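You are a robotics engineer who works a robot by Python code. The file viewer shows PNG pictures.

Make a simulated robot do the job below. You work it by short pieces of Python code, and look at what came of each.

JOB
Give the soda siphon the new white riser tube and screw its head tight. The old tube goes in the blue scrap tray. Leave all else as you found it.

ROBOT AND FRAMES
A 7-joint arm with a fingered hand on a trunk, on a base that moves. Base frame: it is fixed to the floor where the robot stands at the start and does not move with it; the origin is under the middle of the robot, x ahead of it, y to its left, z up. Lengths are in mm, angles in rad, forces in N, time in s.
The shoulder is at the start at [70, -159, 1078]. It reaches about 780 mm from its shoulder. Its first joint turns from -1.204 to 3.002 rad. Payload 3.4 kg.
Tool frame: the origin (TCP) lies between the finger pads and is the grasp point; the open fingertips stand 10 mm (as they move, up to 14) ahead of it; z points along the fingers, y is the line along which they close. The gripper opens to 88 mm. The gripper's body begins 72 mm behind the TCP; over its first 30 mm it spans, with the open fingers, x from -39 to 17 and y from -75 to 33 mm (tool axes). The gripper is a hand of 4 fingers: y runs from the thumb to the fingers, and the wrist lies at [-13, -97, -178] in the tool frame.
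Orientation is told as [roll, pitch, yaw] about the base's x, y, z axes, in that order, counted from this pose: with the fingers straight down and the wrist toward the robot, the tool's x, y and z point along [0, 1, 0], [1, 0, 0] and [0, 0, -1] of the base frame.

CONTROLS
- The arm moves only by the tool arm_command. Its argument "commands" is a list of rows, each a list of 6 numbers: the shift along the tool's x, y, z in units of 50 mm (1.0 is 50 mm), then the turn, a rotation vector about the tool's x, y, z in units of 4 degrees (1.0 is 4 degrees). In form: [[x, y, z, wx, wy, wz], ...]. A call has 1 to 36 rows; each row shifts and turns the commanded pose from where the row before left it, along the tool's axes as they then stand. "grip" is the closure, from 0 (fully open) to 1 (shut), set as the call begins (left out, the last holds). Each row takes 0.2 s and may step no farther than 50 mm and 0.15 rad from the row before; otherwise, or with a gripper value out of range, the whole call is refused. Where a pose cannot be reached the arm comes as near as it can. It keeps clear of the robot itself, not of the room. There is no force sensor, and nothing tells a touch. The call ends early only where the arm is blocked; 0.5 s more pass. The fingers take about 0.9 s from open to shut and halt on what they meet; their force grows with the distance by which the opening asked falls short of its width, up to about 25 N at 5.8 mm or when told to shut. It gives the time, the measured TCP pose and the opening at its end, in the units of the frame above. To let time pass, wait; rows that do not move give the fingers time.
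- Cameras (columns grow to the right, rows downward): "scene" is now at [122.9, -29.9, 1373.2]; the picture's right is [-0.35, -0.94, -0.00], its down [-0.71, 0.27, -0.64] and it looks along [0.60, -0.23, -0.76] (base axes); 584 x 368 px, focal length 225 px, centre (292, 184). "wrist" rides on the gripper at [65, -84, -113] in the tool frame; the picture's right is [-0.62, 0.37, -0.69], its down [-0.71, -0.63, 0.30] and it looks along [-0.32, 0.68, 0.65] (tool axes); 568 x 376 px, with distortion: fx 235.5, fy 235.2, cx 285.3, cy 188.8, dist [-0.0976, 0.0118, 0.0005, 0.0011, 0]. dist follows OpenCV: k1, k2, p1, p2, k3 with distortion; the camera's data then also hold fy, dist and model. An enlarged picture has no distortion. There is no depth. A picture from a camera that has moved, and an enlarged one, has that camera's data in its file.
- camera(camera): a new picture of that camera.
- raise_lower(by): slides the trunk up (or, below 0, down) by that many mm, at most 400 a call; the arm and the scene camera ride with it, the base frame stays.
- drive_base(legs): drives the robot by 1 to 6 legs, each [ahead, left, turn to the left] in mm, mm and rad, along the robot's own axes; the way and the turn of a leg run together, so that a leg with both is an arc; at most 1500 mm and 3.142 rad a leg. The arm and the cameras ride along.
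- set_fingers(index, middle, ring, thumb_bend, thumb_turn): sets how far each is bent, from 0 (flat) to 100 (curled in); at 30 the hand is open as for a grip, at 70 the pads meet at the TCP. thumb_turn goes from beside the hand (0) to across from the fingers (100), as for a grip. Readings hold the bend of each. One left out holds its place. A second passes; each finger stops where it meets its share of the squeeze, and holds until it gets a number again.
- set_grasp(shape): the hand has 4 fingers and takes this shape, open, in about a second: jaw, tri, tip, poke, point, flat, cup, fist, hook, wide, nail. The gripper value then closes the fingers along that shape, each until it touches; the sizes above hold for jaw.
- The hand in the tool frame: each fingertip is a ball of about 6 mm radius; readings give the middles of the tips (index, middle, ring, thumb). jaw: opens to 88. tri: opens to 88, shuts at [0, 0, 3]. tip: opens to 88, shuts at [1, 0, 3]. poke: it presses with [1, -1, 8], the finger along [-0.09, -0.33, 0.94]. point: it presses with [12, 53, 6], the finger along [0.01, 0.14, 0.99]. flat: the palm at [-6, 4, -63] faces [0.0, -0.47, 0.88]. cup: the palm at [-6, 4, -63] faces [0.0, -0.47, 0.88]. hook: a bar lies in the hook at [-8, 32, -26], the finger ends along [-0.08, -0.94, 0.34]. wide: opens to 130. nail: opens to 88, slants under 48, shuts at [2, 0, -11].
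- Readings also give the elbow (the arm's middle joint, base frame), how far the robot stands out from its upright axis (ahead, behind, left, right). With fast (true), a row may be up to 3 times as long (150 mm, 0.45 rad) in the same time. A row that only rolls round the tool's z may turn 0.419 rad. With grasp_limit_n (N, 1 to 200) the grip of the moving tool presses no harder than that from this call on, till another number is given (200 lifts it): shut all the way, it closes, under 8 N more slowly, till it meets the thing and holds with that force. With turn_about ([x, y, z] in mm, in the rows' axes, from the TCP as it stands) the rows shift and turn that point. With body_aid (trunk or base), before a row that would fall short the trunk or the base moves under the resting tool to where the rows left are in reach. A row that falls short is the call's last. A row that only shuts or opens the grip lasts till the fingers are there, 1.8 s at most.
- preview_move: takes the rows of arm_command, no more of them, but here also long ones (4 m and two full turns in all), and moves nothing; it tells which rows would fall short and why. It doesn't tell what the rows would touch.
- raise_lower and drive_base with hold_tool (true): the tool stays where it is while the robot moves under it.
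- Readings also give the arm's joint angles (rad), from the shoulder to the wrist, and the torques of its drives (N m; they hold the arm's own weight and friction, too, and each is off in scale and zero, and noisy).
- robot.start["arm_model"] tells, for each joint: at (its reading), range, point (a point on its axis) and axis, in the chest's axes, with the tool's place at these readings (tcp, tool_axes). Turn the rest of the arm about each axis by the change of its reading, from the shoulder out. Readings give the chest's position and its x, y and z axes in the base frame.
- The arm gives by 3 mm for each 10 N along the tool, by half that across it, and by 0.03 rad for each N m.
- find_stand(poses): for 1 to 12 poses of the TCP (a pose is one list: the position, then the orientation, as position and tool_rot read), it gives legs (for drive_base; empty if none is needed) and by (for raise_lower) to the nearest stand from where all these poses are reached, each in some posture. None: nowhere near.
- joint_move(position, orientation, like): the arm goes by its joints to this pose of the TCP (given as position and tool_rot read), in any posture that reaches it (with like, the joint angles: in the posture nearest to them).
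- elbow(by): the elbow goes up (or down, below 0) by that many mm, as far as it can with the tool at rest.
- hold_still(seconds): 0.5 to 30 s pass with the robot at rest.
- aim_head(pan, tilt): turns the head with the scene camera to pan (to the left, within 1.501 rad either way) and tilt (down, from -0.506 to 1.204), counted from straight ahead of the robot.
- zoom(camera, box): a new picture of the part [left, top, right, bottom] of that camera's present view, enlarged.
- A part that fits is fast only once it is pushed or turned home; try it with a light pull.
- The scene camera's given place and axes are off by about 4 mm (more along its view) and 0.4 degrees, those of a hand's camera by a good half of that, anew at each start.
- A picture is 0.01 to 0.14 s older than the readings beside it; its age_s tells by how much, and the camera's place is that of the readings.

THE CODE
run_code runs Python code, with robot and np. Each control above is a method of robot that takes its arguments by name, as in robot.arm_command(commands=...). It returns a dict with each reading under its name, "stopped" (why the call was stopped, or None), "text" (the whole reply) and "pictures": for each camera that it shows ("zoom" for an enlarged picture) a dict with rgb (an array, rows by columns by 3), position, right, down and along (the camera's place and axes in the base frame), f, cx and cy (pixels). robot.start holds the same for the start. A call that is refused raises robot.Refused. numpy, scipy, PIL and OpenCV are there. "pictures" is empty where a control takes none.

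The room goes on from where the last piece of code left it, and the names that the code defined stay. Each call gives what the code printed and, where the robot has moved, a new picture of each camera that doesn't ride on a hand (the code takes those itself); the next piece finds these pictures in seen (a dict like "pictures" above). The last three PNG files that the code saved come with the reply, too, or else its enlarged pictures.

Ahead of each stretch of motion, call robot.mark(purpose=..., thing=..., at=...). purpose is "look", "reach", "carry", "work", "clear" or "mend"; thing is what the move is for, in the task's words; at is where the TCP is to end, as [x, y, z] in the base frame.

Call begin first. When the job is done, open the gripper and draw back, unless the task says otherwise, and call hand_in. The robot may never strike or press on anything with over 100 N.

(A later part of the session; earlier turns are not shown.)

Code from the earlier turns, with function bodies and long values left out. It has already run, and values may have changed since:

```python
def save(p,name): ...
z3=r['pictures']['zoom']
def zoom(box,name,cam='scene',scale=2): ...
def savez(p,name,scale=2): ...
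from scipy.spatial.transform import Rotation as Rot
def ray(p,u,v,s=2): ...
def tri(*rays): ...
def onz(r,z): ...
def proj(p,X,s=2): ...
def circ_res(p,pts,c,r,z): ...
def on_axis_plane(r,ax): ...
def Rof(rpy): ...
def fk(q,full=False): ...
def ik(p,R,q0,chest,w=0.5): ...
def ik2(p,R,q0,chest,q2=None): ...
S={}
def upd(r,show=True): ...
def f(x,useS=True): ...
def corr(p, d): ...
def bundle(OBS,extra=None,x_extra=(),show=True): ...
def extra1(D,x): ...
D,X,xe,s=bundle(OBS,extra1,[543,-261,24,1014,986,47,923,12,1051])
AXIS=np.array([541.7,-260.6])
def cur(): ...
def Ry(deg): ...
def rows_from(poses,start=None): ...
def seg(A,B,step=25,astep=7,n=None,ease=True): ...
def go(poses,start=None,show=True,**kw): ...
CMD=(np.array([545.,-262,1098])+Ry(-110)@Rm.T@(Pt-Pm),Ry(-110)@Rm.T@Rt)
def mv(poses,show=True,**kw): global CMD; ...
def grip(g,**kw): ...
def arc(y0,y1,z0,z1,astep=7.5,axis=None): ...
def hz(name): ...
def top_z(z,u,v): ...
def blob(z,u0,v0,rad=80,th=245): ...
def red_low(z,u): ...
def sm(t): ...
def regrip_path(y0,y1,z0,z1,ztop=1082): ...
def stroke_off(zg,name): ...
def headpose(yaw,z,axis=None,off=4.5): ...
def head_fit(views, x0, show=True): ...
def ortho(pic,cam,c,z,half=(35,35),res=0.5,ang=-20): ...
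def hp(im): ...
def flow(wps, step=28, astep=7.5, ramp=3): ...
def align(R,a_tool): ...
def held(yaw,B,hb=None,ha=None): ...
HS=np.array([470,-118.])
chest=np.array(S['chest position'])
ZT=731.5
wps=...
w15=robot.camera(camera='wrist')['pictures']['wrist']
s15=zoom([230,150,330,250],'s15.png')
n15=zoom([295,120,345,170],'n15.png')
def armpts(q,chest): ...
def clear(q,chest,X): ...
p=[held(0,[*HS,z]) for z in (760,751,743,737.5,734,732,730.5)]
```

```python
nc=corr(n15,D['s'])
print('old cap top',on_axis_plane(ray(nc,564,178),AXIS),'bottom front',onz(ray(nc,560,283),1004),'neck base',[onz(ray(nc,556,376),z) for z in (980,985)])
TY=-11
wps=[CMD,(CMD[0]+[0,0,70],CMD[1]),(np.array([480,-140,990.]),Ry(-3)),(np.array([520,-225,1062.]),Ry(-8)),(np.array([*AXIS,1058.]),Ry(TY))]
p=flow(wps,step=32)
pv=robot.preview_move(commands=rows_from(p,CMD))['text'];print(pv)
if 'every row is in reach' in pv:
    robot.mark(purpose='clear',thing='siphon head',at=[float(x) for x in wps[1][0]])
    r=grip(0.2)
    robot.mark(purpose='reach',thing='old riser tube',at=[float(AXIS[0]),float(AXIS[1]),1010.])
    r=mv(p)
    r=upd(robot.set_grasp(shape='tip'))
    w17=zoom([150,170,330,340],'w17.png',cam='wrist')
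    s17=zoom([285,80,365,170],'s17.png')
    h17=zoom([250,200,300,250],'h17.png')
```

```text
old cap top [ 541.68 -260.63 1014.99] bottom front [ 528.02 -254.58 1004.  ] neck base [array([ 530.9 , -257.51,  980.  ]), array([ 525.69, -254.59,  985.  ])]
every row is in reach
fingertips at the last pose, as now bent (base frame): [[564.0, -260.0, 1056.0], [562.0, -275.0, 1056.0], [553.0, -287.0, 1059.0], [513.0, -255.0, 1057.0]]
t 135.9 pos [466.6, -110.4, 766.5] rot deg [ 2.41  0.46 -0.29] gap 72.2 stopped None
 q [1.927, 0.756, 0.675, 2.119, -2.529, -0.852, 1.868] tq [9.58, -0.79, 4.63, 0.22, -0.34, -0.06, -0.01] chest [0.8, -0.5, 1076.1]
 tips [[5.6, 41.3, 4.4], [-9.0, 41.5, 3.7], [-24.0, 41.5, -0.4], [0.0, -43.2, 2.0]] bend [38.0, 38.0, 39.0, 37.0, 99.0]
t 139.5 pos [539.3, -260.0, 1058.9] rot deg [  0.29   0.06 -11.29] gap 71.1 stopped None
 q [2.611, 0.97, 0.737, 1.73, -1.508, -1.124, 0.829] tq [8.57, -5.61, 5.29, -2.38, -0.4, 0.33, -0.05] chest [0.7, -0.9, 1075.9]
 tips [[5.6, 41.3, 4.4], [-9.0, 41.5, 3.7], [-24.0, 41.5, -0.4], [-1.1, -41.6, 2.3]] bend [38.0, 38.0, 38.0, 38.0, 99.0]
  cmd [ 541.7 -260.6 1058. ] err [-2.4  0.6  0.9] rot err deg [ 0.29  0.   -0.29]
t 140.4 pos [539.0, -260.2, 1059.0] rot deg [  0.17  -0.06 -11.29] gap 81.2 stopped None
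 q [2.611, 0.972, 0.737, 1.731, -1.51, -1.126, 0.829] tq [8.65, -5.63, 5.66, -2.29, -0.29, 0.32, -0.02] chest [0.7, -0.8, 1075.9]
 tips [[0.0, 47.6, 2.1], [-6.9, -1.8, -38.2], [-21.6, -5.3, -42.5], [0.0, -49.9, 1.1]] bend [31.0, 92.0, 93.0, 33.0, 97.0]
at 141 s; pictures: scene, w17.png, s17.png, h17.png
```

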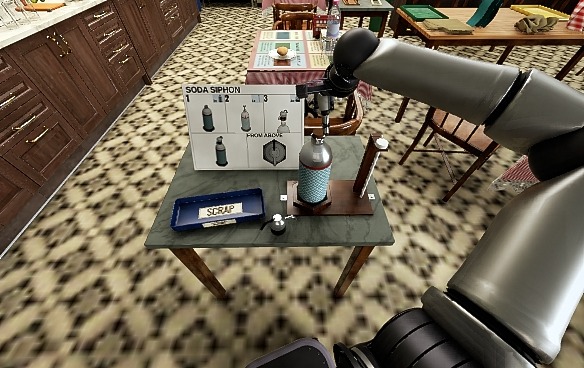

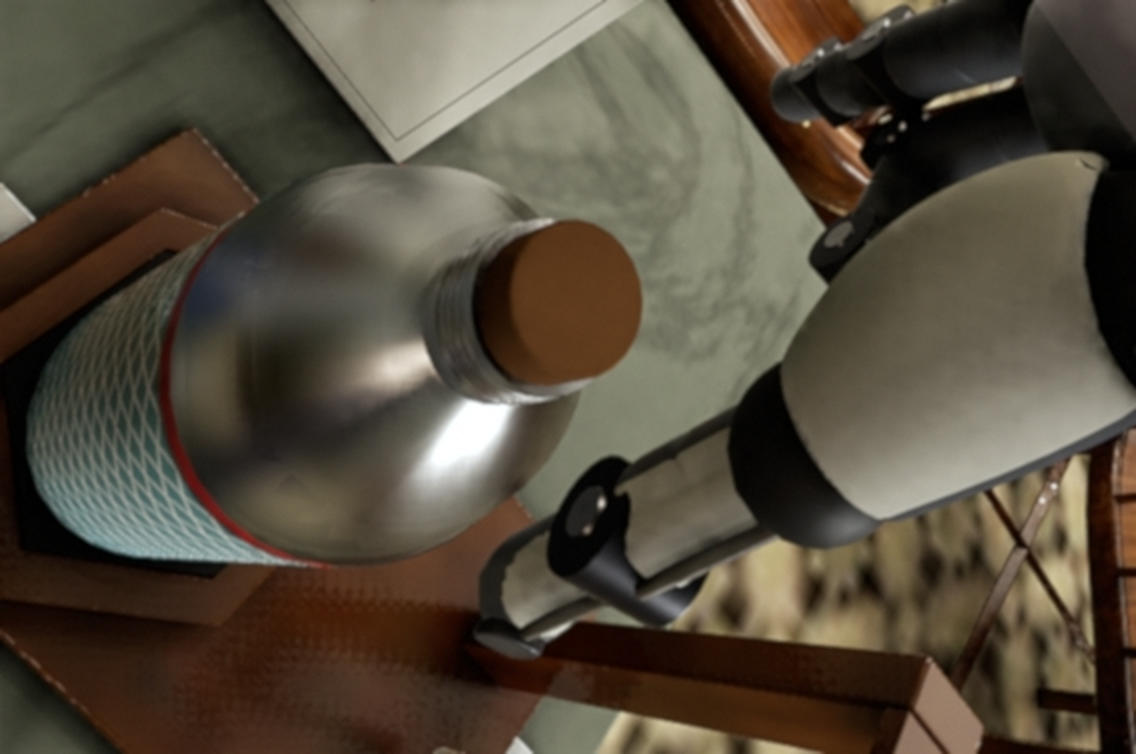

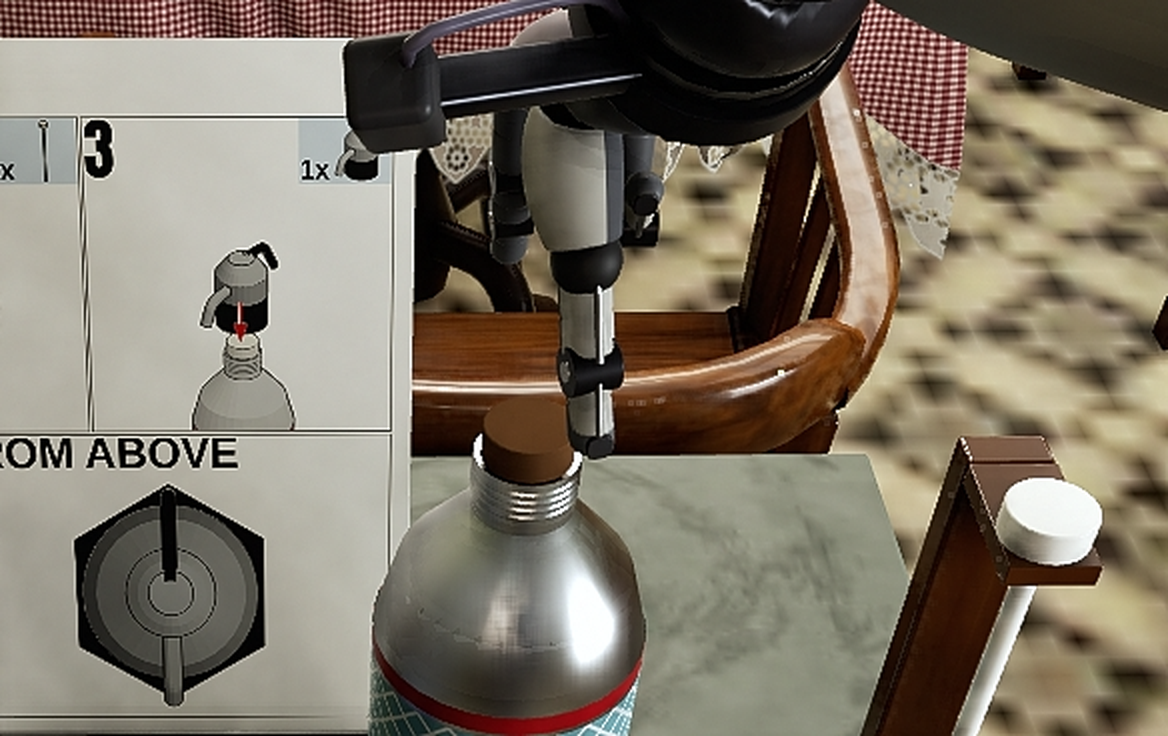

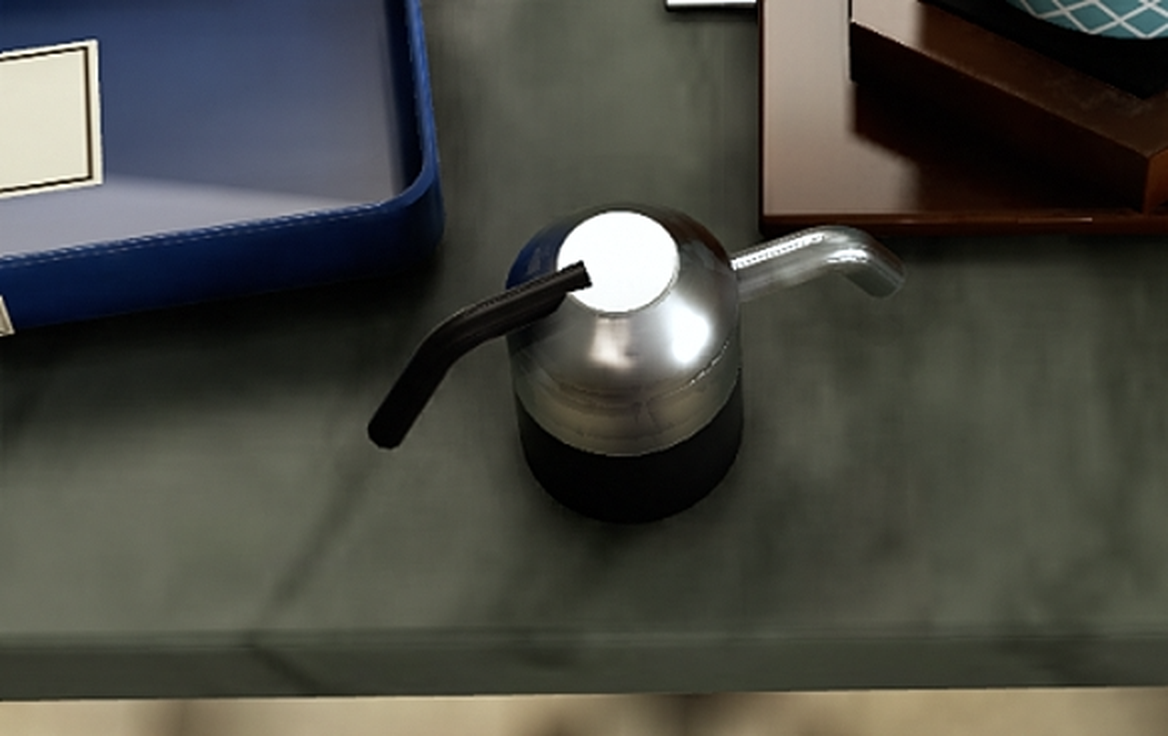

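```python
wc=corr(w17,D['w']); sc=corr(s17,D['s'])
Xc,e=tri(ray(wc,575,299),ray(nc,564,178)); print('cap top',Xc,e)
Pc,Rc=cur(); print('in tool',Rc.T@(Xc-Pc))
def intool_x(pic,u,v,x):
    o,d=ray(pic,u,v); o=Rc.T@(o-Pc); d=Rc.T@d; return o+d*(x-o[0])/d[0]
print('middle DIP joint',intool_x(wc,838,238,0.5),'PIP',intool_x(wc,880,140,0.0),'index tip',intool_x(wc,800,95,0),'thumb tip',intool_x(wc,512,615,0))
print('cap radius',circ_res(wc,[(580,221),(641,300),(572,376),(511,300)],Xc[:2],0,Xc[2]))
for z in (1001,1002,1003,1004,1005): print(z,np.array(circ_res(wc,[(478,300),(490,350),(530,382)],Xc[:2],0,z)),np.array(circ_res(nc,[(560,283),(500,267),(620,266)],Xc[:2],0,z)))
p=flow([CMD,(np.array([*AXIS,1275.]),Ry(TY))],step=30)
print(robot.preview_move(commands=rows_from(p,CMD))['text'])
q=np.array(S['joint angles']);chest=np.array(S['chest position'])
for P,R in p[::2]:
    q,e=ik(P,R,q,chest);print(P,q,round(e,1))
# tray
w15c=corr(w15,D['w']); z3c=corr(z3,D['s']); s15c=corr(s15,D['s'])
print('label corners',tri(ray(w15c,432,229),ray(s15c,307,458)),tri(ray(w15c,480,210),ray(s15c,304,388)))
print('rim far right',tri(ray(w15c,603,280),ray(s15c,449,284)),'near right',tri(ray(w15c,505,352),ray(s15c,470,466)))
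for n,(u,v) in dict(nl=(112,254),nr=(455,204),fr=(443,114),fl=(129,157)).items(): print(n,onz(ray(z3c,u,v,1),762))
for n,(u,v) in dict(fl=(141,169),fr=(436,132)).items(): print('floor',n,onz(ray(z3c,u,v,1),735))
```

```text
cap top [ 540.5  -259.58 1015.91] [0.4, 0.4]
in tool [ 0.77  1.3  43.09]
middle DIP joint [  0.5   -0.68 -24.1 ] PIP [  0.   20.8 -23.2] index tip [ 0.   45.67  6.74] thumb tip [  0.   -54.95   7.23]
cap radius [np.float64(15.205312132632617), np.float64(14.916549927952676), np.float64(13.724372251402315), np.float64(13.72160166551514)]
1001 [12.35 11.97 13.28] [ 9.7  11.25 12.26]
1002 [12.84 12.48 13.42] [10.94 12.02 12.64]
1003 [13.35 12.99 13.59] [12.19 12.88 13.13]
1004 [13.85 13.51 13.78] [13.44 13.8  13.73]
1005 [14.36 14.03 14.  ] [14.69 14.77 14.41]
every row is in reach
fingertips at the last pose, as now bent (base frame): [[586.0, -270.0, 1274.0], [534.0, -267.0, 1315.0], [529.0, -280.0, 1321.0], [490.0, -250.0, 1275.0]]
[ 541.7  -260.6  1064.98] [ 2.61  0.96  0.75  1.7  -1.49 -1.13  0.8 ] 0.0
[ 541.7  -260.6  1099.86] [ 2.63  0.93  0.79  1.62 -1.42 -1.19  0.74] 0.0
[ 541.7  -260.6  1155.68] [ 2.65  0.85  0.85  1.46 -1.33 -1.29  0.64] 0.0
[ 541.7 -260.6 1211.5] [ 2.66  0.74  0.9   1.25 -1.25 -1.4   0.53] 0.0
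[ 541.7  -260.6  1258.25] [ 2.64  0.63  0.95  1.02 -1.2  -1.49  0.42] 0.0
[ 541.7 -260.6 1275. ] [ 2.62  0.58  0.96  0.91 -1.18 -1.53  0.37] 0.0
label corners (array([564.99, -21.34, 739.21]), [1.0, 1.0]) (array([601.8 , -28.53, 740.97]), [0.9, 0.9])
rim far right (array([ 620.62, -105.59,  761.35]), [0.7, 0.7]) near right (array([512.5 , -84.03, 773.58]), [0.8, 0.8])
nl [574.34 194.66 762.  ]
nr [520.26 -87.19 762.  ]
fr [ 621.73 -104.95  762.  ]
fl [674.54 177.12 762.  ]
floor fl [680.28 176.29 735.  ]
floor fr [624.4  -95.71 735.  ]
at 141 s; pictures: scene
```

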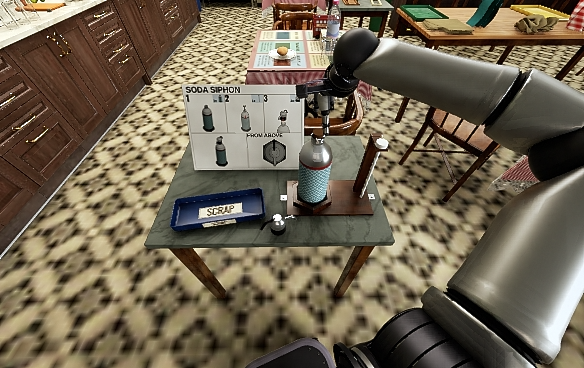

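```python
Pg=CMD[0]+CMD[1]@np.array([0.5,1.3,45.0])
r=mv(flow([CMD,(Pg,CMD[1])],step=14,ramp=2),grip=0.35)
w18=zoom([200,170,330,320],'w18.png',cam='wrist')
s18=zoom([295,110,345,160],'s18.png')
```

```text
t 142.3 pos [538.6, -259.3, 1013.1] rot deg [  0.17   0.06 -11.29] gap 61.3 stopped None
 q [2.571, 0.997, 0.672, 1.806, -1.6, -1.035, 0.913] tq [8.04, -6.0, 5.63, -1.99, -0.39, 0.36, 0.05] chest [0.7, -0.9, 1075.9]
 tips [[-0.3, 33.9, 4.9], [-6.5, -3.9, -39.2], [-20.9, -5.2, -47.0], [-0.1, -35.0, 3.1]] bend [44.0, 93.0, 95.0, 42.0, 99.0]
  cmd [ 543.07 -260.36 1013.  ] err [-4.47  1.06  0.1 ] rot err deg [ 0.18  0.02 -0.29]
at 142 s; pictures: scene, w18.png, s18.png
```

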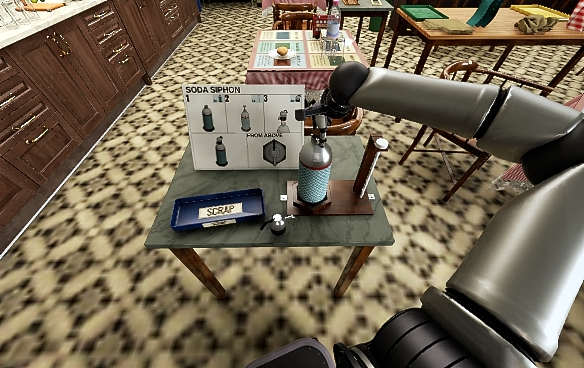

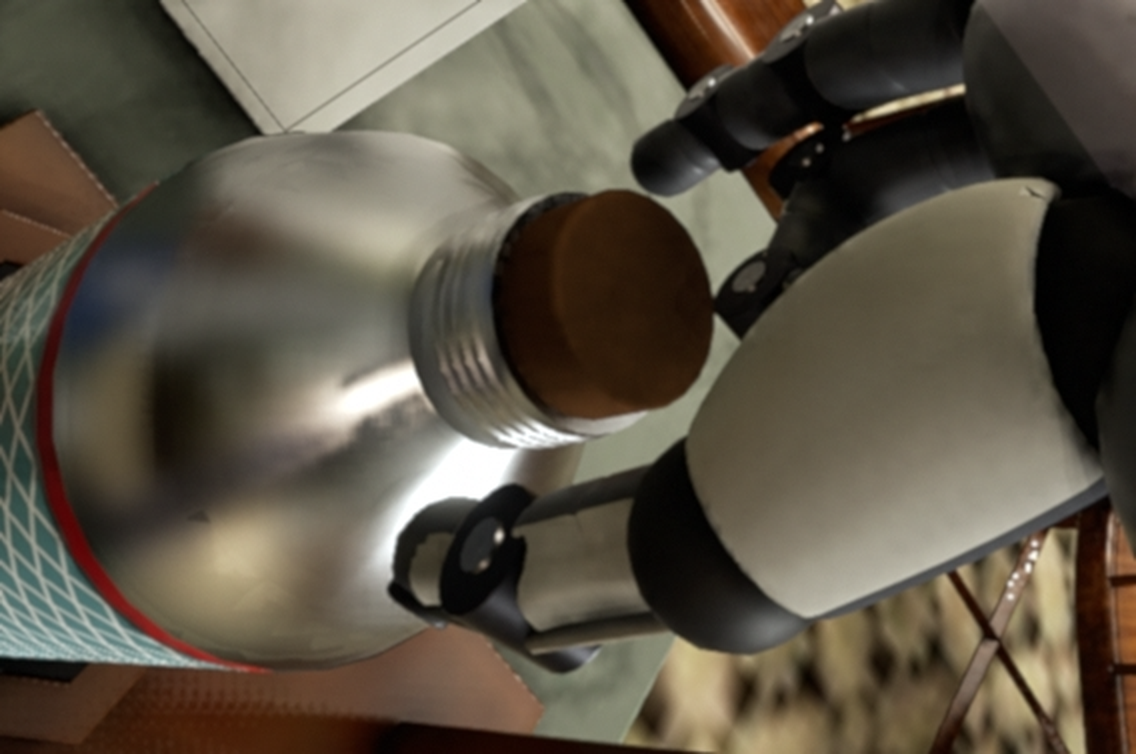

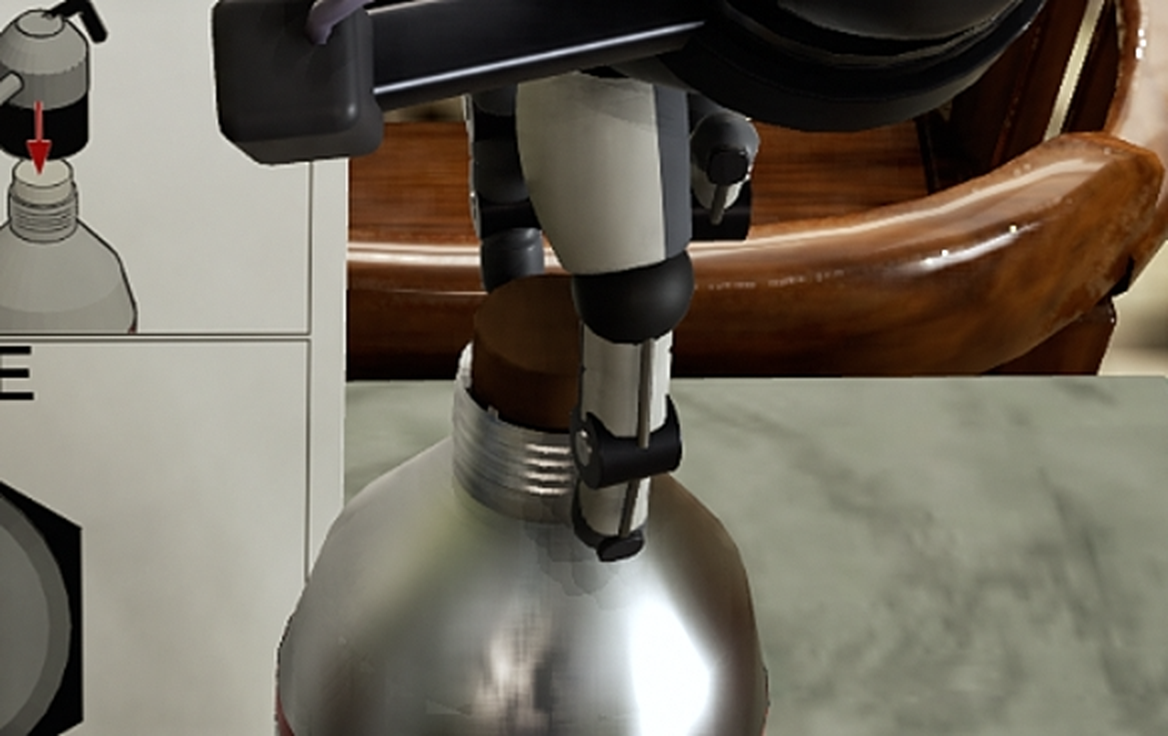

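```python
wc=corr(w18,D['w']); sc=corr(s18,D['s']); Pc,Rc=cur()
Xc,e=tri(ray(wc,634,300),ray(sc,558,324)); ct=Rc.T@(Xc-Pc); print(Xc,e,ct, Rc.T@(onz(ray(wc,634,300),1015.7)-Pc))
ct=Rc.T@(onz(ray(wc,634,300),1015.7)-Pc)
d=np.clip(ct-np.array([0,0.3,-1.0]),-4,4); print(d)
r=mv([(CMD[0]+CMD[1]@d,CMD[1])])
r=grip(1.0,grasp_limit_n=12)
w19=zoom([200,170,330,320],'w19.png',cam='wrist')
s19=zoom([295,110,345,160],'s19.png')
```

```text
[ 537.83 -258.12 1018.64] [0.3, 0.3] [ 1.02 -0.99 -5.53] [-1.07  1.47 -2.6 ]
[-1.07  1.17 -1.6 ]
t 142.9 pos [540.3, -261.1, 1014.5] rot deg [  0.17   0.06 -11.29] gap 61.4 stopped None
 q [2.569, 0.995, 0.675, 1.796, -1.592, -1.037, 0.901] tq [9.35, -5.99, 5.59, -2.16, -0.23, 0.22, 0.03] chest [0.7, -0.9, 1075.9]
 tips [[-0.3, 33.9, 4.9], [-6.5, -3.9, -39.2], [-20.9, -5.2, -47.0], [-0.1, -35.0, 3.1]] bend [44.0, 93.0, 95.0, 42.0, 99.0]
  cmd [ 544.02 -261.63 1014.6 ] err [-3.72  0.53 -0.1 ] rot err deg [ 0.18  0.02 -0.29]
t 146.3 pos [539.5, -260.7, 1016.2] rot deg [  0.23   0.   -11.23] gap 25.2 stopped None
 q [2.569, 0.991, 0.675, 1.792, -1.592, -1.035, 0.901] tq [7.27, -5.4, 4.53, -1.87, -0.13, 0.1, -0.04] chest [0.2, -0.6, 1075.9]
 tips [[0.0, 19.9, 2.5], [-7.6, -2.1, -46.3], [-20.4, -3.6, -53.0], [0.5, -16.4, 2.8]] bend [57.0, 99.0, 100.0, 60.0, 100.0]
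at 146 s; pictures: scene, w19.png, s19.png
```

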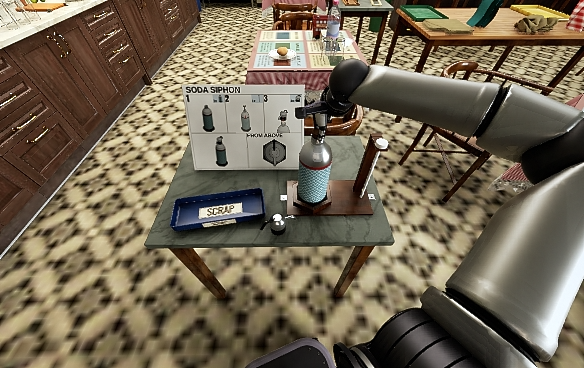

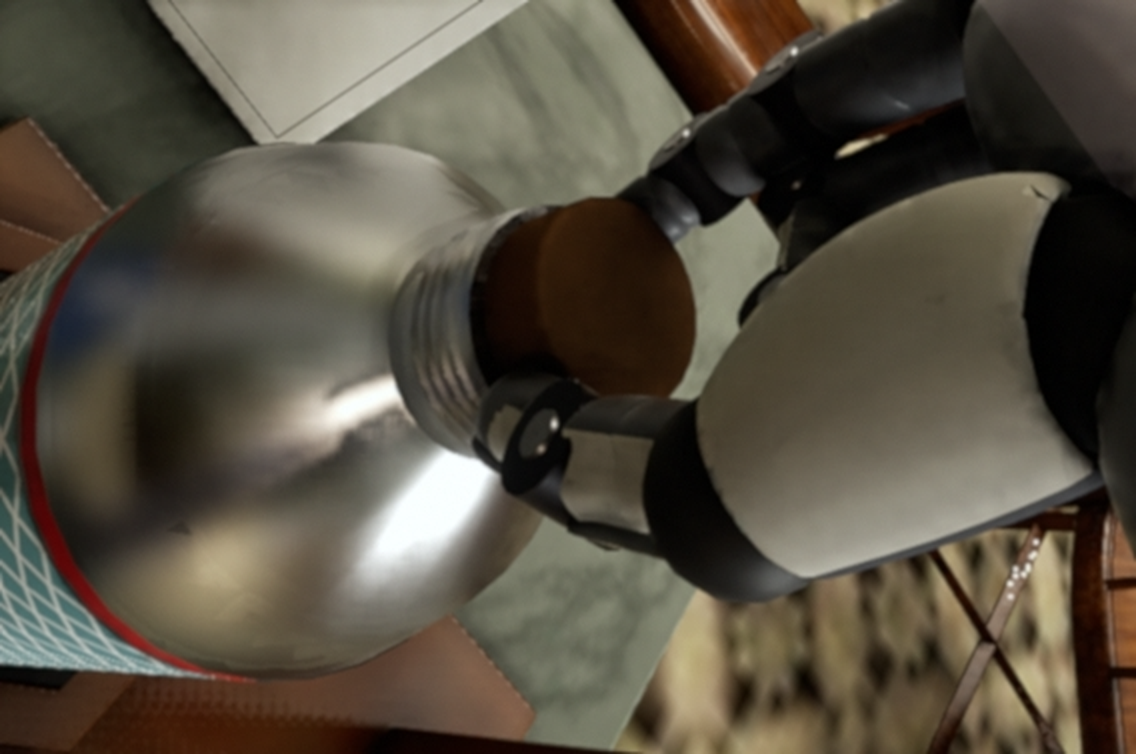

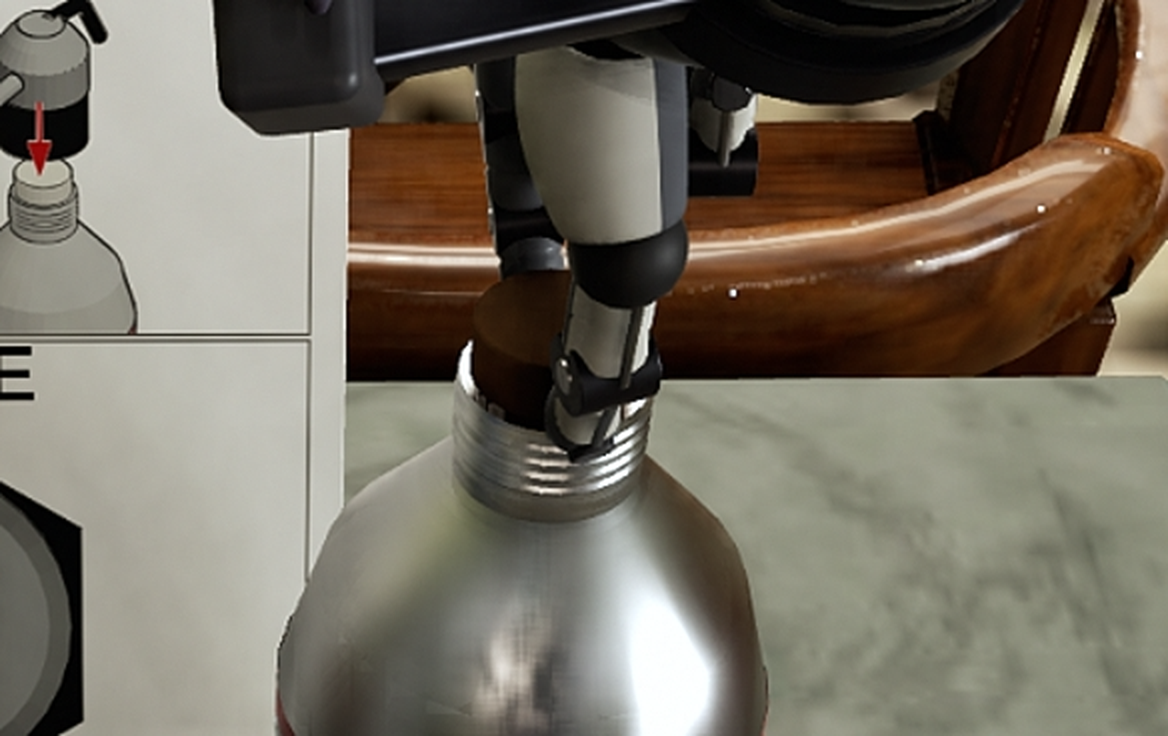

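```python
robot.mark(purpose='carry',thing='old riser tube',at=[580,-60,755])
r=mv([(CMD[0]+[0,0,z],CMD[1]) for z in (3,8,16,27,36,40)])
w20=zoom([200,170,330,320],'w20.png',cam='wrist')
s20=zoom([295,100,345,150],'s20.png')
```

```text
t 148.2 pos [541.1, -262.2, 1055.7] rot deg [  0.29   0.06 -11.29] gap 24.3 stopped None
 q [2.597, 0.972, 0.735, 1.726, -1.517, -1.114, 0.827] tq [9.19, -5.99, 5.73, -2.59, -0.23, 0.25, -0.01] chest [0.6, -2.9, 1078.4]
 tips [[-0.5, 18.4, 2.9], [-6.3, -3.0, -49.0], [-20.7, -3.2, -55.5], [0.5, -16.4, 2.8]] bend [58.0, 100.0, 100.0, 61.0, 100.0]
  cmd [ 544.02 -261.63 1054.6 ] err [-2.92 -0.57  1.1 ] rot err deg [ 0.29  0.   -0.29]
at 148 s; pictures: scene, w20.png, s20.png
```

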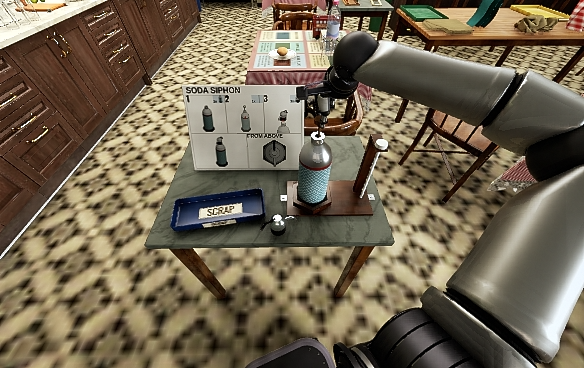

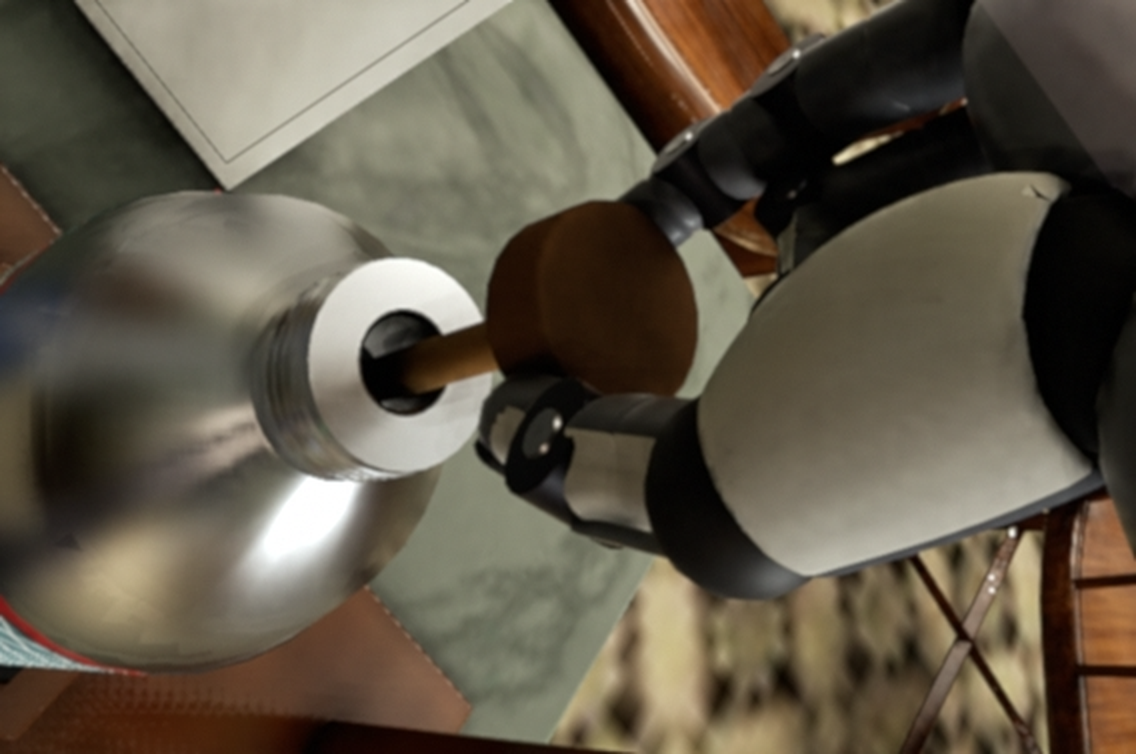

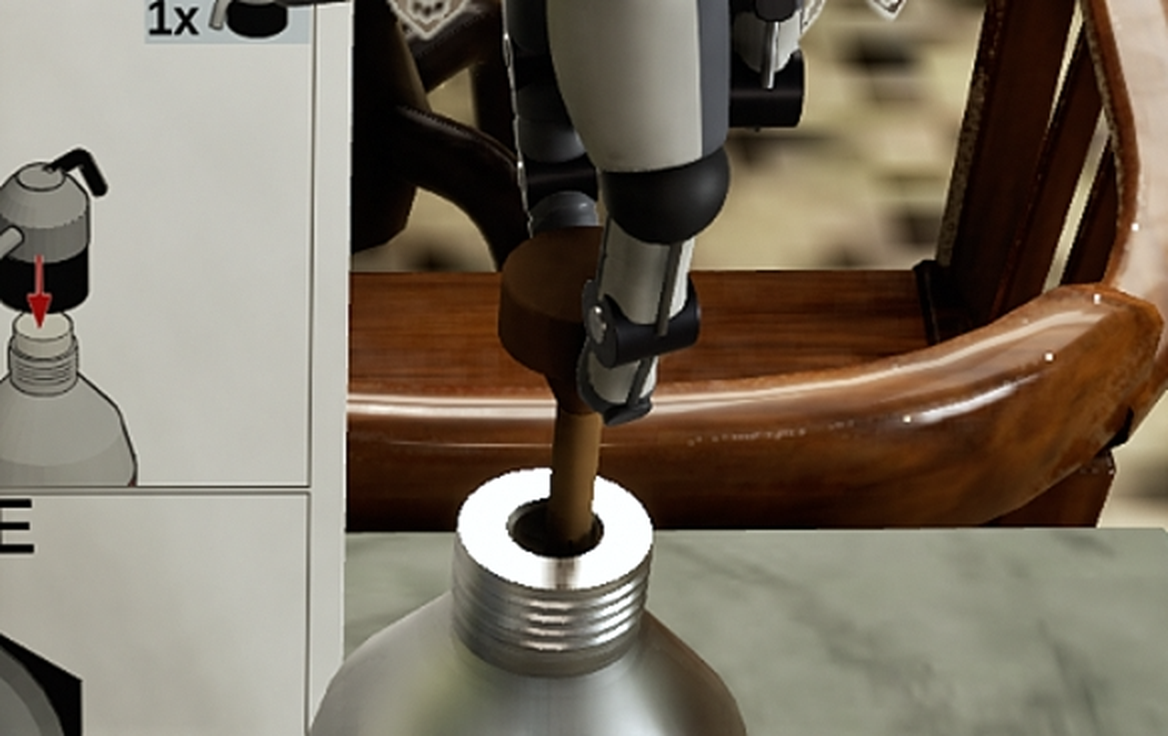

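```python
wc=corr(w20,D['w']); sc=corr(s20,D['s'])
HOLE,e=tri(ray(wc,402,363),ray(sc,555,527)); print('hole',HOLE,e,onz(ray(sc,555,527),1004),onz(ray(wc,402,363),1004),circ_res(sc,[(507,527),(603,527)],onz(ray(sc,555,527),1004),0,1004))
UT=np.array([np.cos(np.radians(79.3)),np.sin(np.radians(79.3)),0]); TRL=np.array([624.,183.,734.5])  # along the tray, its left inner end
def Rtilt(t,yaw=-10.7):
    R=Ry(yaw); return R@Rot.from_rotvec([0,np.radians(t),0]).as_matrix()
print(Rtilt(45)[:,2])
LT=236.
tip=TRL-UT*14+[0,0,48]
Ppre=tip-Rtilt(45)[:,2]*LT
P0=CMD[0]+[0.5,1.5,0]
wps=[CMD,(P0+[0,0,60],CMD[1]),(P0+[0,0,195],CMD[1]),(P0+[2,8,217],Rtilt(4)),(np.array([562,-150,1215.]),Rtilt(22)),(Ppre+[-4,-22,70],Rtilt(42)),(Ppre,Rtilt(45))]
p=flow(wps,step=30,astep=5);print(len(p))
q=np.array(S['joint angles'])
for P,R in p:
    q,e=ik(P,R,q,chest);print(P,P+R[:,2]*LT,q,round(e,1))
print(robot.preview_move(commands=rows_from(p,CMD))['text'])
```

```text
hole [ 541.81 -261.55 1004.84] [0.9, 0.9] [ 542.57 -261.05 1004.  ] [ 542.12 -262.93 1004.  ] [np.float64(8.497083442861626), np.float64(8.497201249727373)]
[ 0.13  0.69 -0.71]
26
[ 544.1  -261.39 1061.9 ] [ 544.1  -261.39  825.9 ] [ 2.6   0.96  0.75  1.7  -1.5  -1.12  0.8 ] 0.0
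[ 544.27 -260.89 1076.5 ] [ 544.27 -260.89  840.5 ] [ 2.61  0.95  0.76  1.67 -1.47 -1.15  0.77] 0.0
[ 544.46 -260.3  1098.4 ] [ 544.46 -260.3   862.4 ] [ 2.62  0.92  0.79  1.61 -1.42 -1.19  0.74] 0.0
[ 544.52 -260.13 1127.62] [ 544.52 -260.13  891.62] [ 2.64  0.88  0.82  1.54 -1.37 -1.24  0.69] 0.0
[ 544.52 -260.13 1156.83] [ 544.52 -260.13  920.83] [ 2.64  0.84  0.85  1.45 -1.33 -1.29  0.63] 0.0
[ 544.52 -260.13 1186.05] [ 544.52 -260.13  950.05] [ 2.65  0.79  0.88  1.34 -1.28 -1.35  0.58] 0.0
[ 544.52 -260.13 1215.26] [ 544.52 -260.13  979.26] [ 2.65  0.73  0.91  1.22 -1.24 -1.4   0.52] 0.0
[ 544.52 -260.13 1244.48] [ 544.52 -260.13 1008.48] [ 2.64  0.66  0.93  1.08 -1.21 -1.46  0.45] 0.0
[ 546.05 -254.16 1270.25] [ 548.47 -241.37 1034.61] [ 2.61  0.6   0.97  0.92 -1.16 -1.51  0.4 ] 0.0
[ 549.27 -236.81 1267.66] [ 555.39 -204.42 1033.97] [ 2.61  0.61  1.    0.96 -1.12 -1.47  0.47] 0.0
[ 553.04 -211.42 1255.58] [ 562.65 -160.57 1025.32] [ 2.6   0.65  1.01  1.06 -1.1  -1.4   0.58] 0.0
[ 556.57 -186.39 1240.94] [ 569.05 -120.34 1014.71] [ 2.59  0.67  1.01  1.17 -1.08 -1.33  0.68] 0.0
[ 560.05 -162.37 1224.68] [ 575.11  -82.68 1003.05] [ 2.58  0.7   1.02  1.27 -1.08 -1.24  0.78] 0.0
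[ 563.68 -140.06 1206.21] [581.22 -47.26 989.93] [ 2.56  0.72  1.01  1.36 -1.09 -1.15  0.87] 0.0
[ 567.24 -119.64 1185.63] [587.   -15.08 974.98] [ 2.54  0.74  1.    1.45 -1.11 -1.05  0.96] 0.0
[ 570.64 -100.79 1163.58] [592.35  14.13 958.59] [ 2.52  0.75  0.99  1.53 -1.14 -0.95  1.04] 0.0
[ 573.86  -83.33 1140.38] [597.31  40.74 941.  ] [ 2.49  0.75  0.96  1.6  -1.18 -0.85  1.13] 0.0
[ 576.9   -67.14 1116.26] [601.88  65.06 922.36] [ 2.46  0.74  0.94  1.65 -1.23 -0.75  1.22] 0.0
[ 579.75  -52.12 1091.36] [606.09  87.29 902.77] [ 2.43  0.73  0.9   1.7  -1.29 -0.65  1.31] 0.0
[ 582.39  -38.26 1065.79] [609.94 107.54 882.26] [ 2.4   0.71  0.86  1.74 -1.38 -0.55  1.43] 0.0
[ 584.79  -25.55 1039.6 ] [613.4  125.86 860.84] [ 2.36  0.68  0.82  1.77 -1.5  -0.45  1.57] 0.0
[ 586.9   -14.09 1012.81] [616.43 142.18 838.45] [ 2.3   0.65  0.81  1.79 -1.68 -0.38  1.75] 0.0
[588.64  -4.54 985.26] [618.91 155.65 814.62] [ 2.2   0.66  0.85  1.79 -1.91 -0.37  1.94] 0.0
[589.63   0.93 966.34] [620.31 163.27 797.82] [ 2.11  0.67  0.9   1.79 -2.05 -0.38  2.03] 0.0
[590.2    4.05 954.34] [621.09 167.57 787.  ] [ 2.06  0.67  0.93  1.79 -2.13 -0.39  2.09] 0.0
[590.42   5.27 949.38] [621.4  169.24 782.5 ] [ 2.04  0.67  0.94  1.79 -2.16 -0.39  2.1 ] 0.0
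every row is in reach
fingertips at the last pose, as now bent (base frame): [[608.0, 3.0, 948.0], [580.0, -33.0, 980.0], [575.0, -47.0, 975.0], [574.0, 10.0, 949.0]]
at 148 s; pictures: scene
```

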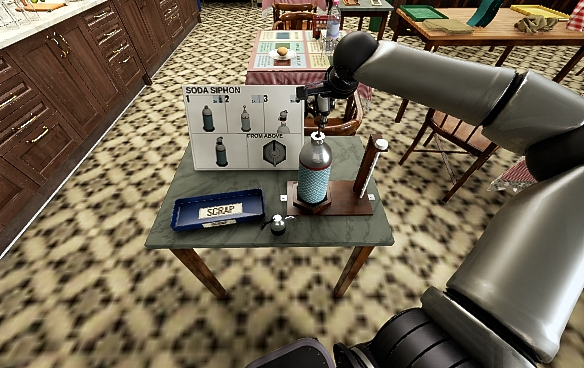

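```python
wps=[CMD,(P0+[0,0,60],CMD[1]),(P0+[0,0,208],CMD[1]),(P0+[1,6,226],Rtilt(3)),(np.array([562,-150,1215.]),Rtilt(22)),(Ppre+[-3,-16,60],Rtilt(44))]
p=flow(wps,step=28,astep=5)
r=mv(p)
w21=robot.camera(camera='wrist')['pictures']['wrist']; savez(w21,'w21.png')
s21=zoom([150,110,330,240],'s21.png')
w21z=zoom([120,170,330,320],'w21z.png',cam='wrist')
```

```text
t 154.5 pos [587.2, -12.1, 1011.0] rot deg [ 44.12  -0.17 -11.23] gap 24.2 stopped None
 q [2.323, 0.627, 0.759, 1.799, -1.763, -0.326, 1.878] tq [11.49, -2.37, 5.6, -2.7, -0.08, 0.35, -0.05] chest [1.4, -0.7, 1077.8]
 tips [[-0.5, 18.4, 2.9], [-7.4, -2.1, -50.2], [-20.7, -3.2, -55.5], [0.5, -16.4, 2.8]] bend [58.0, 100.0, 100.0, 61.0, 100.0]
  cmd [ 587.42  -10.73 1009.38] err [-0.22 -1.37  1.62] rot err deg [ 0.08 -0.19 -0.53]
at 154 s; pictures: scene, w21.png, s21.png, w21z.png
```

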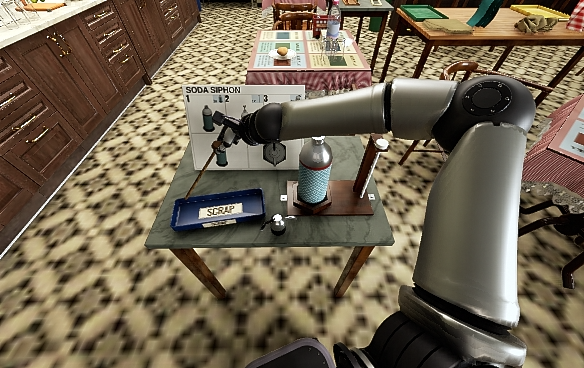

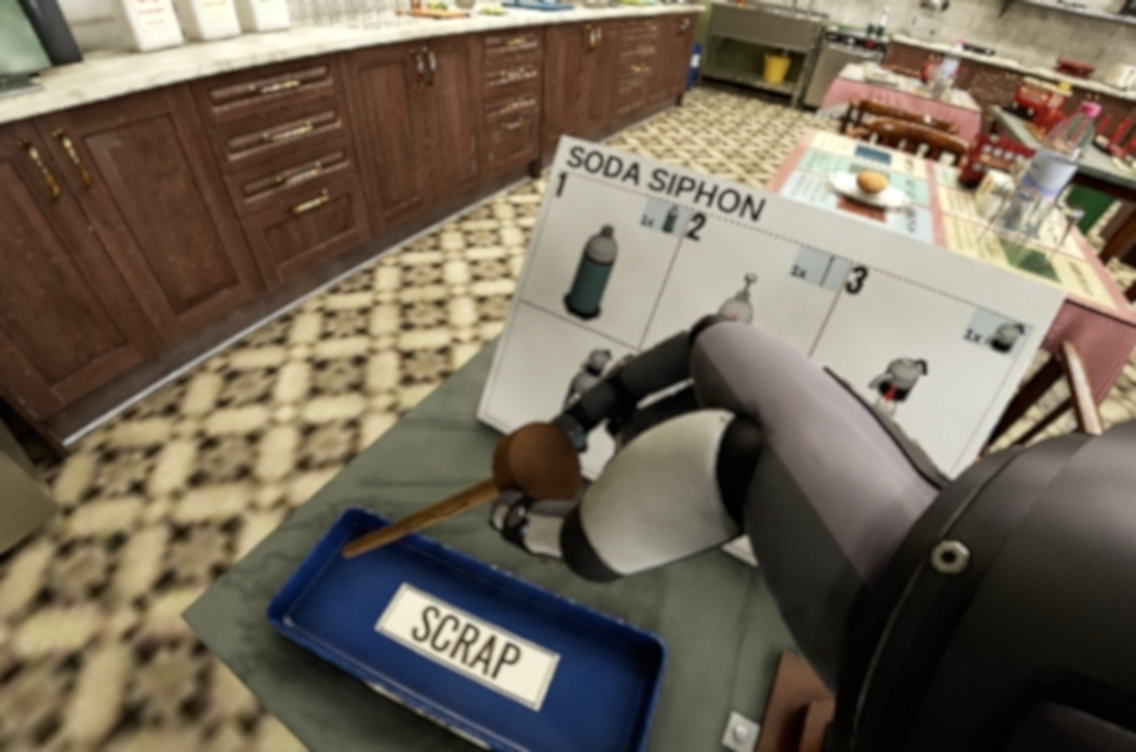

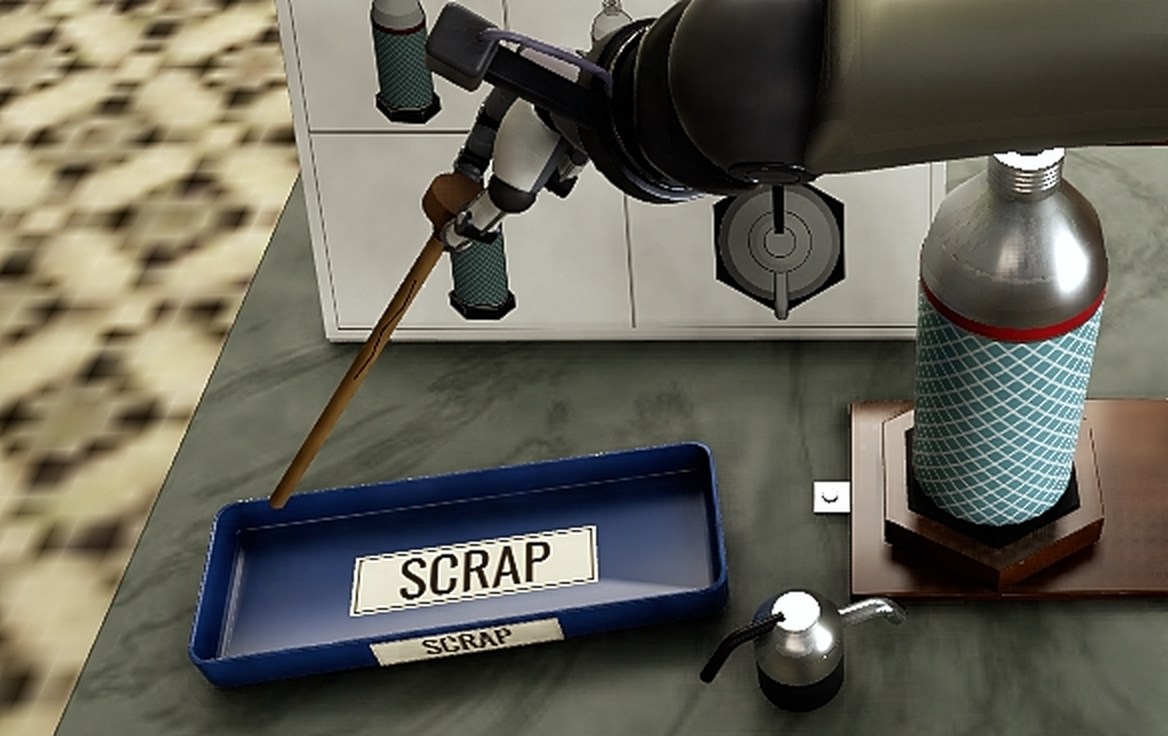

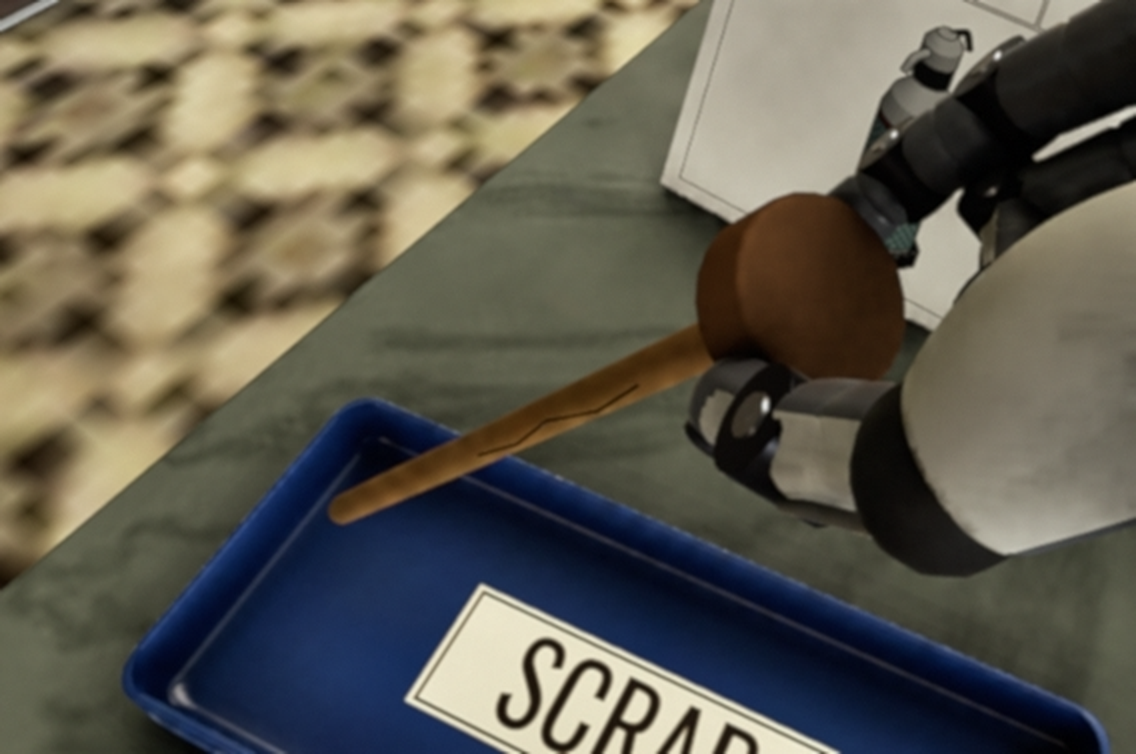

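```python
wc=corr(w21z,D['w']); sc=corr(s21,D['s']); wf=corr(w21,D['w']); Pc,Rc=cur()
T,e=tri(ray(wc,340,511),ray(sc,277,502)); print('tip',T,e,Rc.T@(T-Pc),np.linalg.norm(T-Pc))
def at_dist(r,C,L):
    o,d=r; b=(o-C)@d; c=(o-C)@(o-C)-L*L; return o+d*(-b+np.sqrt(b*b-c))
for L in (230,236): 
    for r_ in (ray(wc,340,511),ray(sc,277,502)):
        X=at_dist(r_,Pc,L); print(L,X,Rc.T@(X-Pc))
print('label',tri(ray(wc,483,584),ray(sc,356,559)),tri(ray(wc,404,698),ray(sc,351,615)),tri(ray(wf,561,655),ray(sc,597,526)),tri(ray(wf,538,710),ray(sc,598,581)))
print('rim fl',tri(ray(wc,358,402),ray(sc,220,511)),'nl',tri(ray(wc,127,688),ray(sc,194,657)),'fr',tri(ray(wc,1095,718),ray(sc,709,447)))
for n,(u,v) in dict(fl=(239,529),nl=(217,655),fr=(697,466),nr=(712,585)).items(): print('floor',n,onz(ray(sc,u,v),737))
for n,(u,v) in dict(fl=(377,439),nl=(178,693)).items(): print('floor w',n,onz(ray(wc,u,v),737))
```

```text
tip [611.73 127.47 827.51] [1.5, 1.5] [-26.02  -3.67 230.35] 231.84270591184404
230 [611.57 127.8  830.07] [-24.02  -3.88 228.71]
230 [609.81 125.8  828.32] [-26.9   -5.23 228.36]
236 [613.5  130.45 824.76] [-25.58  -2.53 234.6 ]
236 [614.86 127.41 822.67] [-29.    -0.6  234.21]
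label (array([631.11, 111.49, 737.5 ]), [0.8, 0.8]) (array([590.67, 118.47, 740.55]), [1.6, 1.6]) (array([606.56, -27.93, 733.59]), [0.7, 0.7]) (array([564.46, -19.32, 737.68]), [1.1, 1.1])
rim fl (array([676.12, 177.55, 760.3 ]), [0.5, 0.5]) nl (array([570.8 , 190.56, 769.8 ]), [0.5, 0.5]) fr (array([ 629.27, -105.31,  748.49]), [2.3, 2.3])
floor fl [678.52 174.78 737.  ]
floor nl [592.29 190.88 737.  ]
floor fr [627.19 -97.78 737.  ]
floor nr [538.55 -82.26 737.  ]
floor w fl [674.37 175.62 737.  ]
floor w nl [578.84 192.67 737.  ]
at 154 s; pictures: none, as the robot has not moved
```

```python
TT=np.array([-26,-3.5,231.5]); LT=np.linalg.norm(TT); sag=np.degrees(np.arctan2(26,231.5))
TIP=np.array([629,183.5,738.5])-UT*11
def lay(theta,tilt,dz=0,back=0):
    th=np.radians(theta); R=Rtilt(tilt)
    return TIP-UT*back+[0,0,dz]-LT*(np.sin(th)*UT-np.cos(th)*np.array([0,0,1.]))+3.5*R[:,1]*(1-max(0,theta-44)/43),R
wps=[CMD,lay(42,42+sag,32,2),lay(44,44+sag,4,0),lay(48,49,0,0.5),lay(56,44,0,1),lay(65,35,0,1.5),lay(74,26,0,2),lay(81,19,0,2),lay(86.3,14,0,2)]
p=flow(wps,step=17,astep=3.5);print(len(p))
q=np.array(S['joint angles'])
for P,R in p[::2]+[p[-1]]:
    q,e=ik(P,R,q,chest);print(P,round(np.linalg.norm(P-TIP),1),q,round(e,1),round(clear(q,chest,np.array([542,-261,930]))),round(clear(q,chest,np.array([542,-261,1000]))))
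print(robot.preview_move(commands=rows_from(p,CMD))['text'])
```

```text
22
[ 588.58   -8.23 1006.36] 325.5 [ 2.31  0.62  0.76  1.79 -1.76 -0.31  1.87] 0.0 251 201
[593.98   3.06 990.25] 305.4 [ 2.22  0.62  0.82  1.77 -1.92 -0.32  2.  ] 0.0 241 195
[600.09  15.04 960.66] 273.7 [ 2.05  0.64  0.93  1.74 -2.15 -0.35  2.14] 0.0 220 179
[600.92  16.   928.19] 247.4 [ 1.88  0.68  1.03  1.73 -2.36 -0.36  2.23] 0.0 193 159
[598.62   5.04 898.54] 233.5 [ 1.78  0.72  1.07  1.73 -2.47 -0.35  2.26] 0.0 171 146
[594.12 -15.31 873.38] 233.7 [ 1.79  0.73  1.01  1.74 -2.47 -0.36  2.22] 0.0 158 139
[590.63 -30.65 848.86] 234.2 [ 1.82  0.7   0.93  1.73 -2.43 -0.4   2.15] 0.0 154 139
[587.97 -41.88 824.81] 234.5 [ 1.83  0.66  0.87  1.71 -2.4  -0.45  2.1 ] 0.0 154 142
[585.77 -50.55 798.88] 234.9 [ 1.83  0.59  0.82  1.68 -2.38 -0.5   2.06] 0.0 156 146
[584.2  -55.88 771.99] 234.9 [ 1.8   0.52  0.78  1.64 -2.35 -0.57  2.03] 0.0 161 153
[583.56 -57.56 756.12] 235.0 [ 1.78  0.47  0.76  1.6  -2.34 -0.6   2.02] 0.0 164 157
[583.48 -57.74 753.53] 235.0 [ 1.78  0.46  0.76  1.6  -2.34 -0.6   2.01] 0.0 165 158
every row is in reach
fingertips at the last pose, as now bent (base frame): [[600.0, -62.0, 752.0], [576.0, -76.0, 802.0], [571.0, -90.0, 803.0], [566.0, -54.0, 753.0]]
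at 154 s; pictures: scene
```

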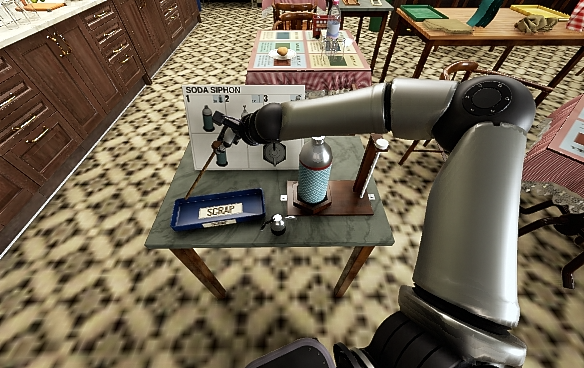

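```python
p=flow(wps[:7],step=17,astep=3.5)
r=mv(p)
w22=robot.camera(camera='wrist')['pictures']['wrist']; savez(w22,'w22.png')
s22=zoom([160,160,300,250],'s22.png')
w22z=zoom([180,150,330,300],'w22z.png',cam='wrist')
```

```text
t 158.4 pos [584.2, -50.0, 804.5] rot deg [ 26.18   0.   -11.12] gap 24.2 stopped None
 q [1.847, 0.586, 0.791, 1.698, -2.417, -0.49, 2.14] tq [11.63, -1.28, 4.9, -1.36, -0.35, -0.01, -0.06] chest [0.7, -0.8, 1080.8]
 tips [[-0.5, 18.4, 2.9], [-7.4, -2.1, -50.2], [-20.7, -3.2, -55.5], [-0.7, -16.1, 2.2]] bend [58.0, 100.0, 100.0, 61.0, 100.0]
  cmd [586.04 -49.53 802.72] err [-1.84 -0.47  1.78] rot err deg [ 0.18 -0.03 -0.42]
at 158 s; pictures: scene, w22.png, s22.png, w22z.png
```

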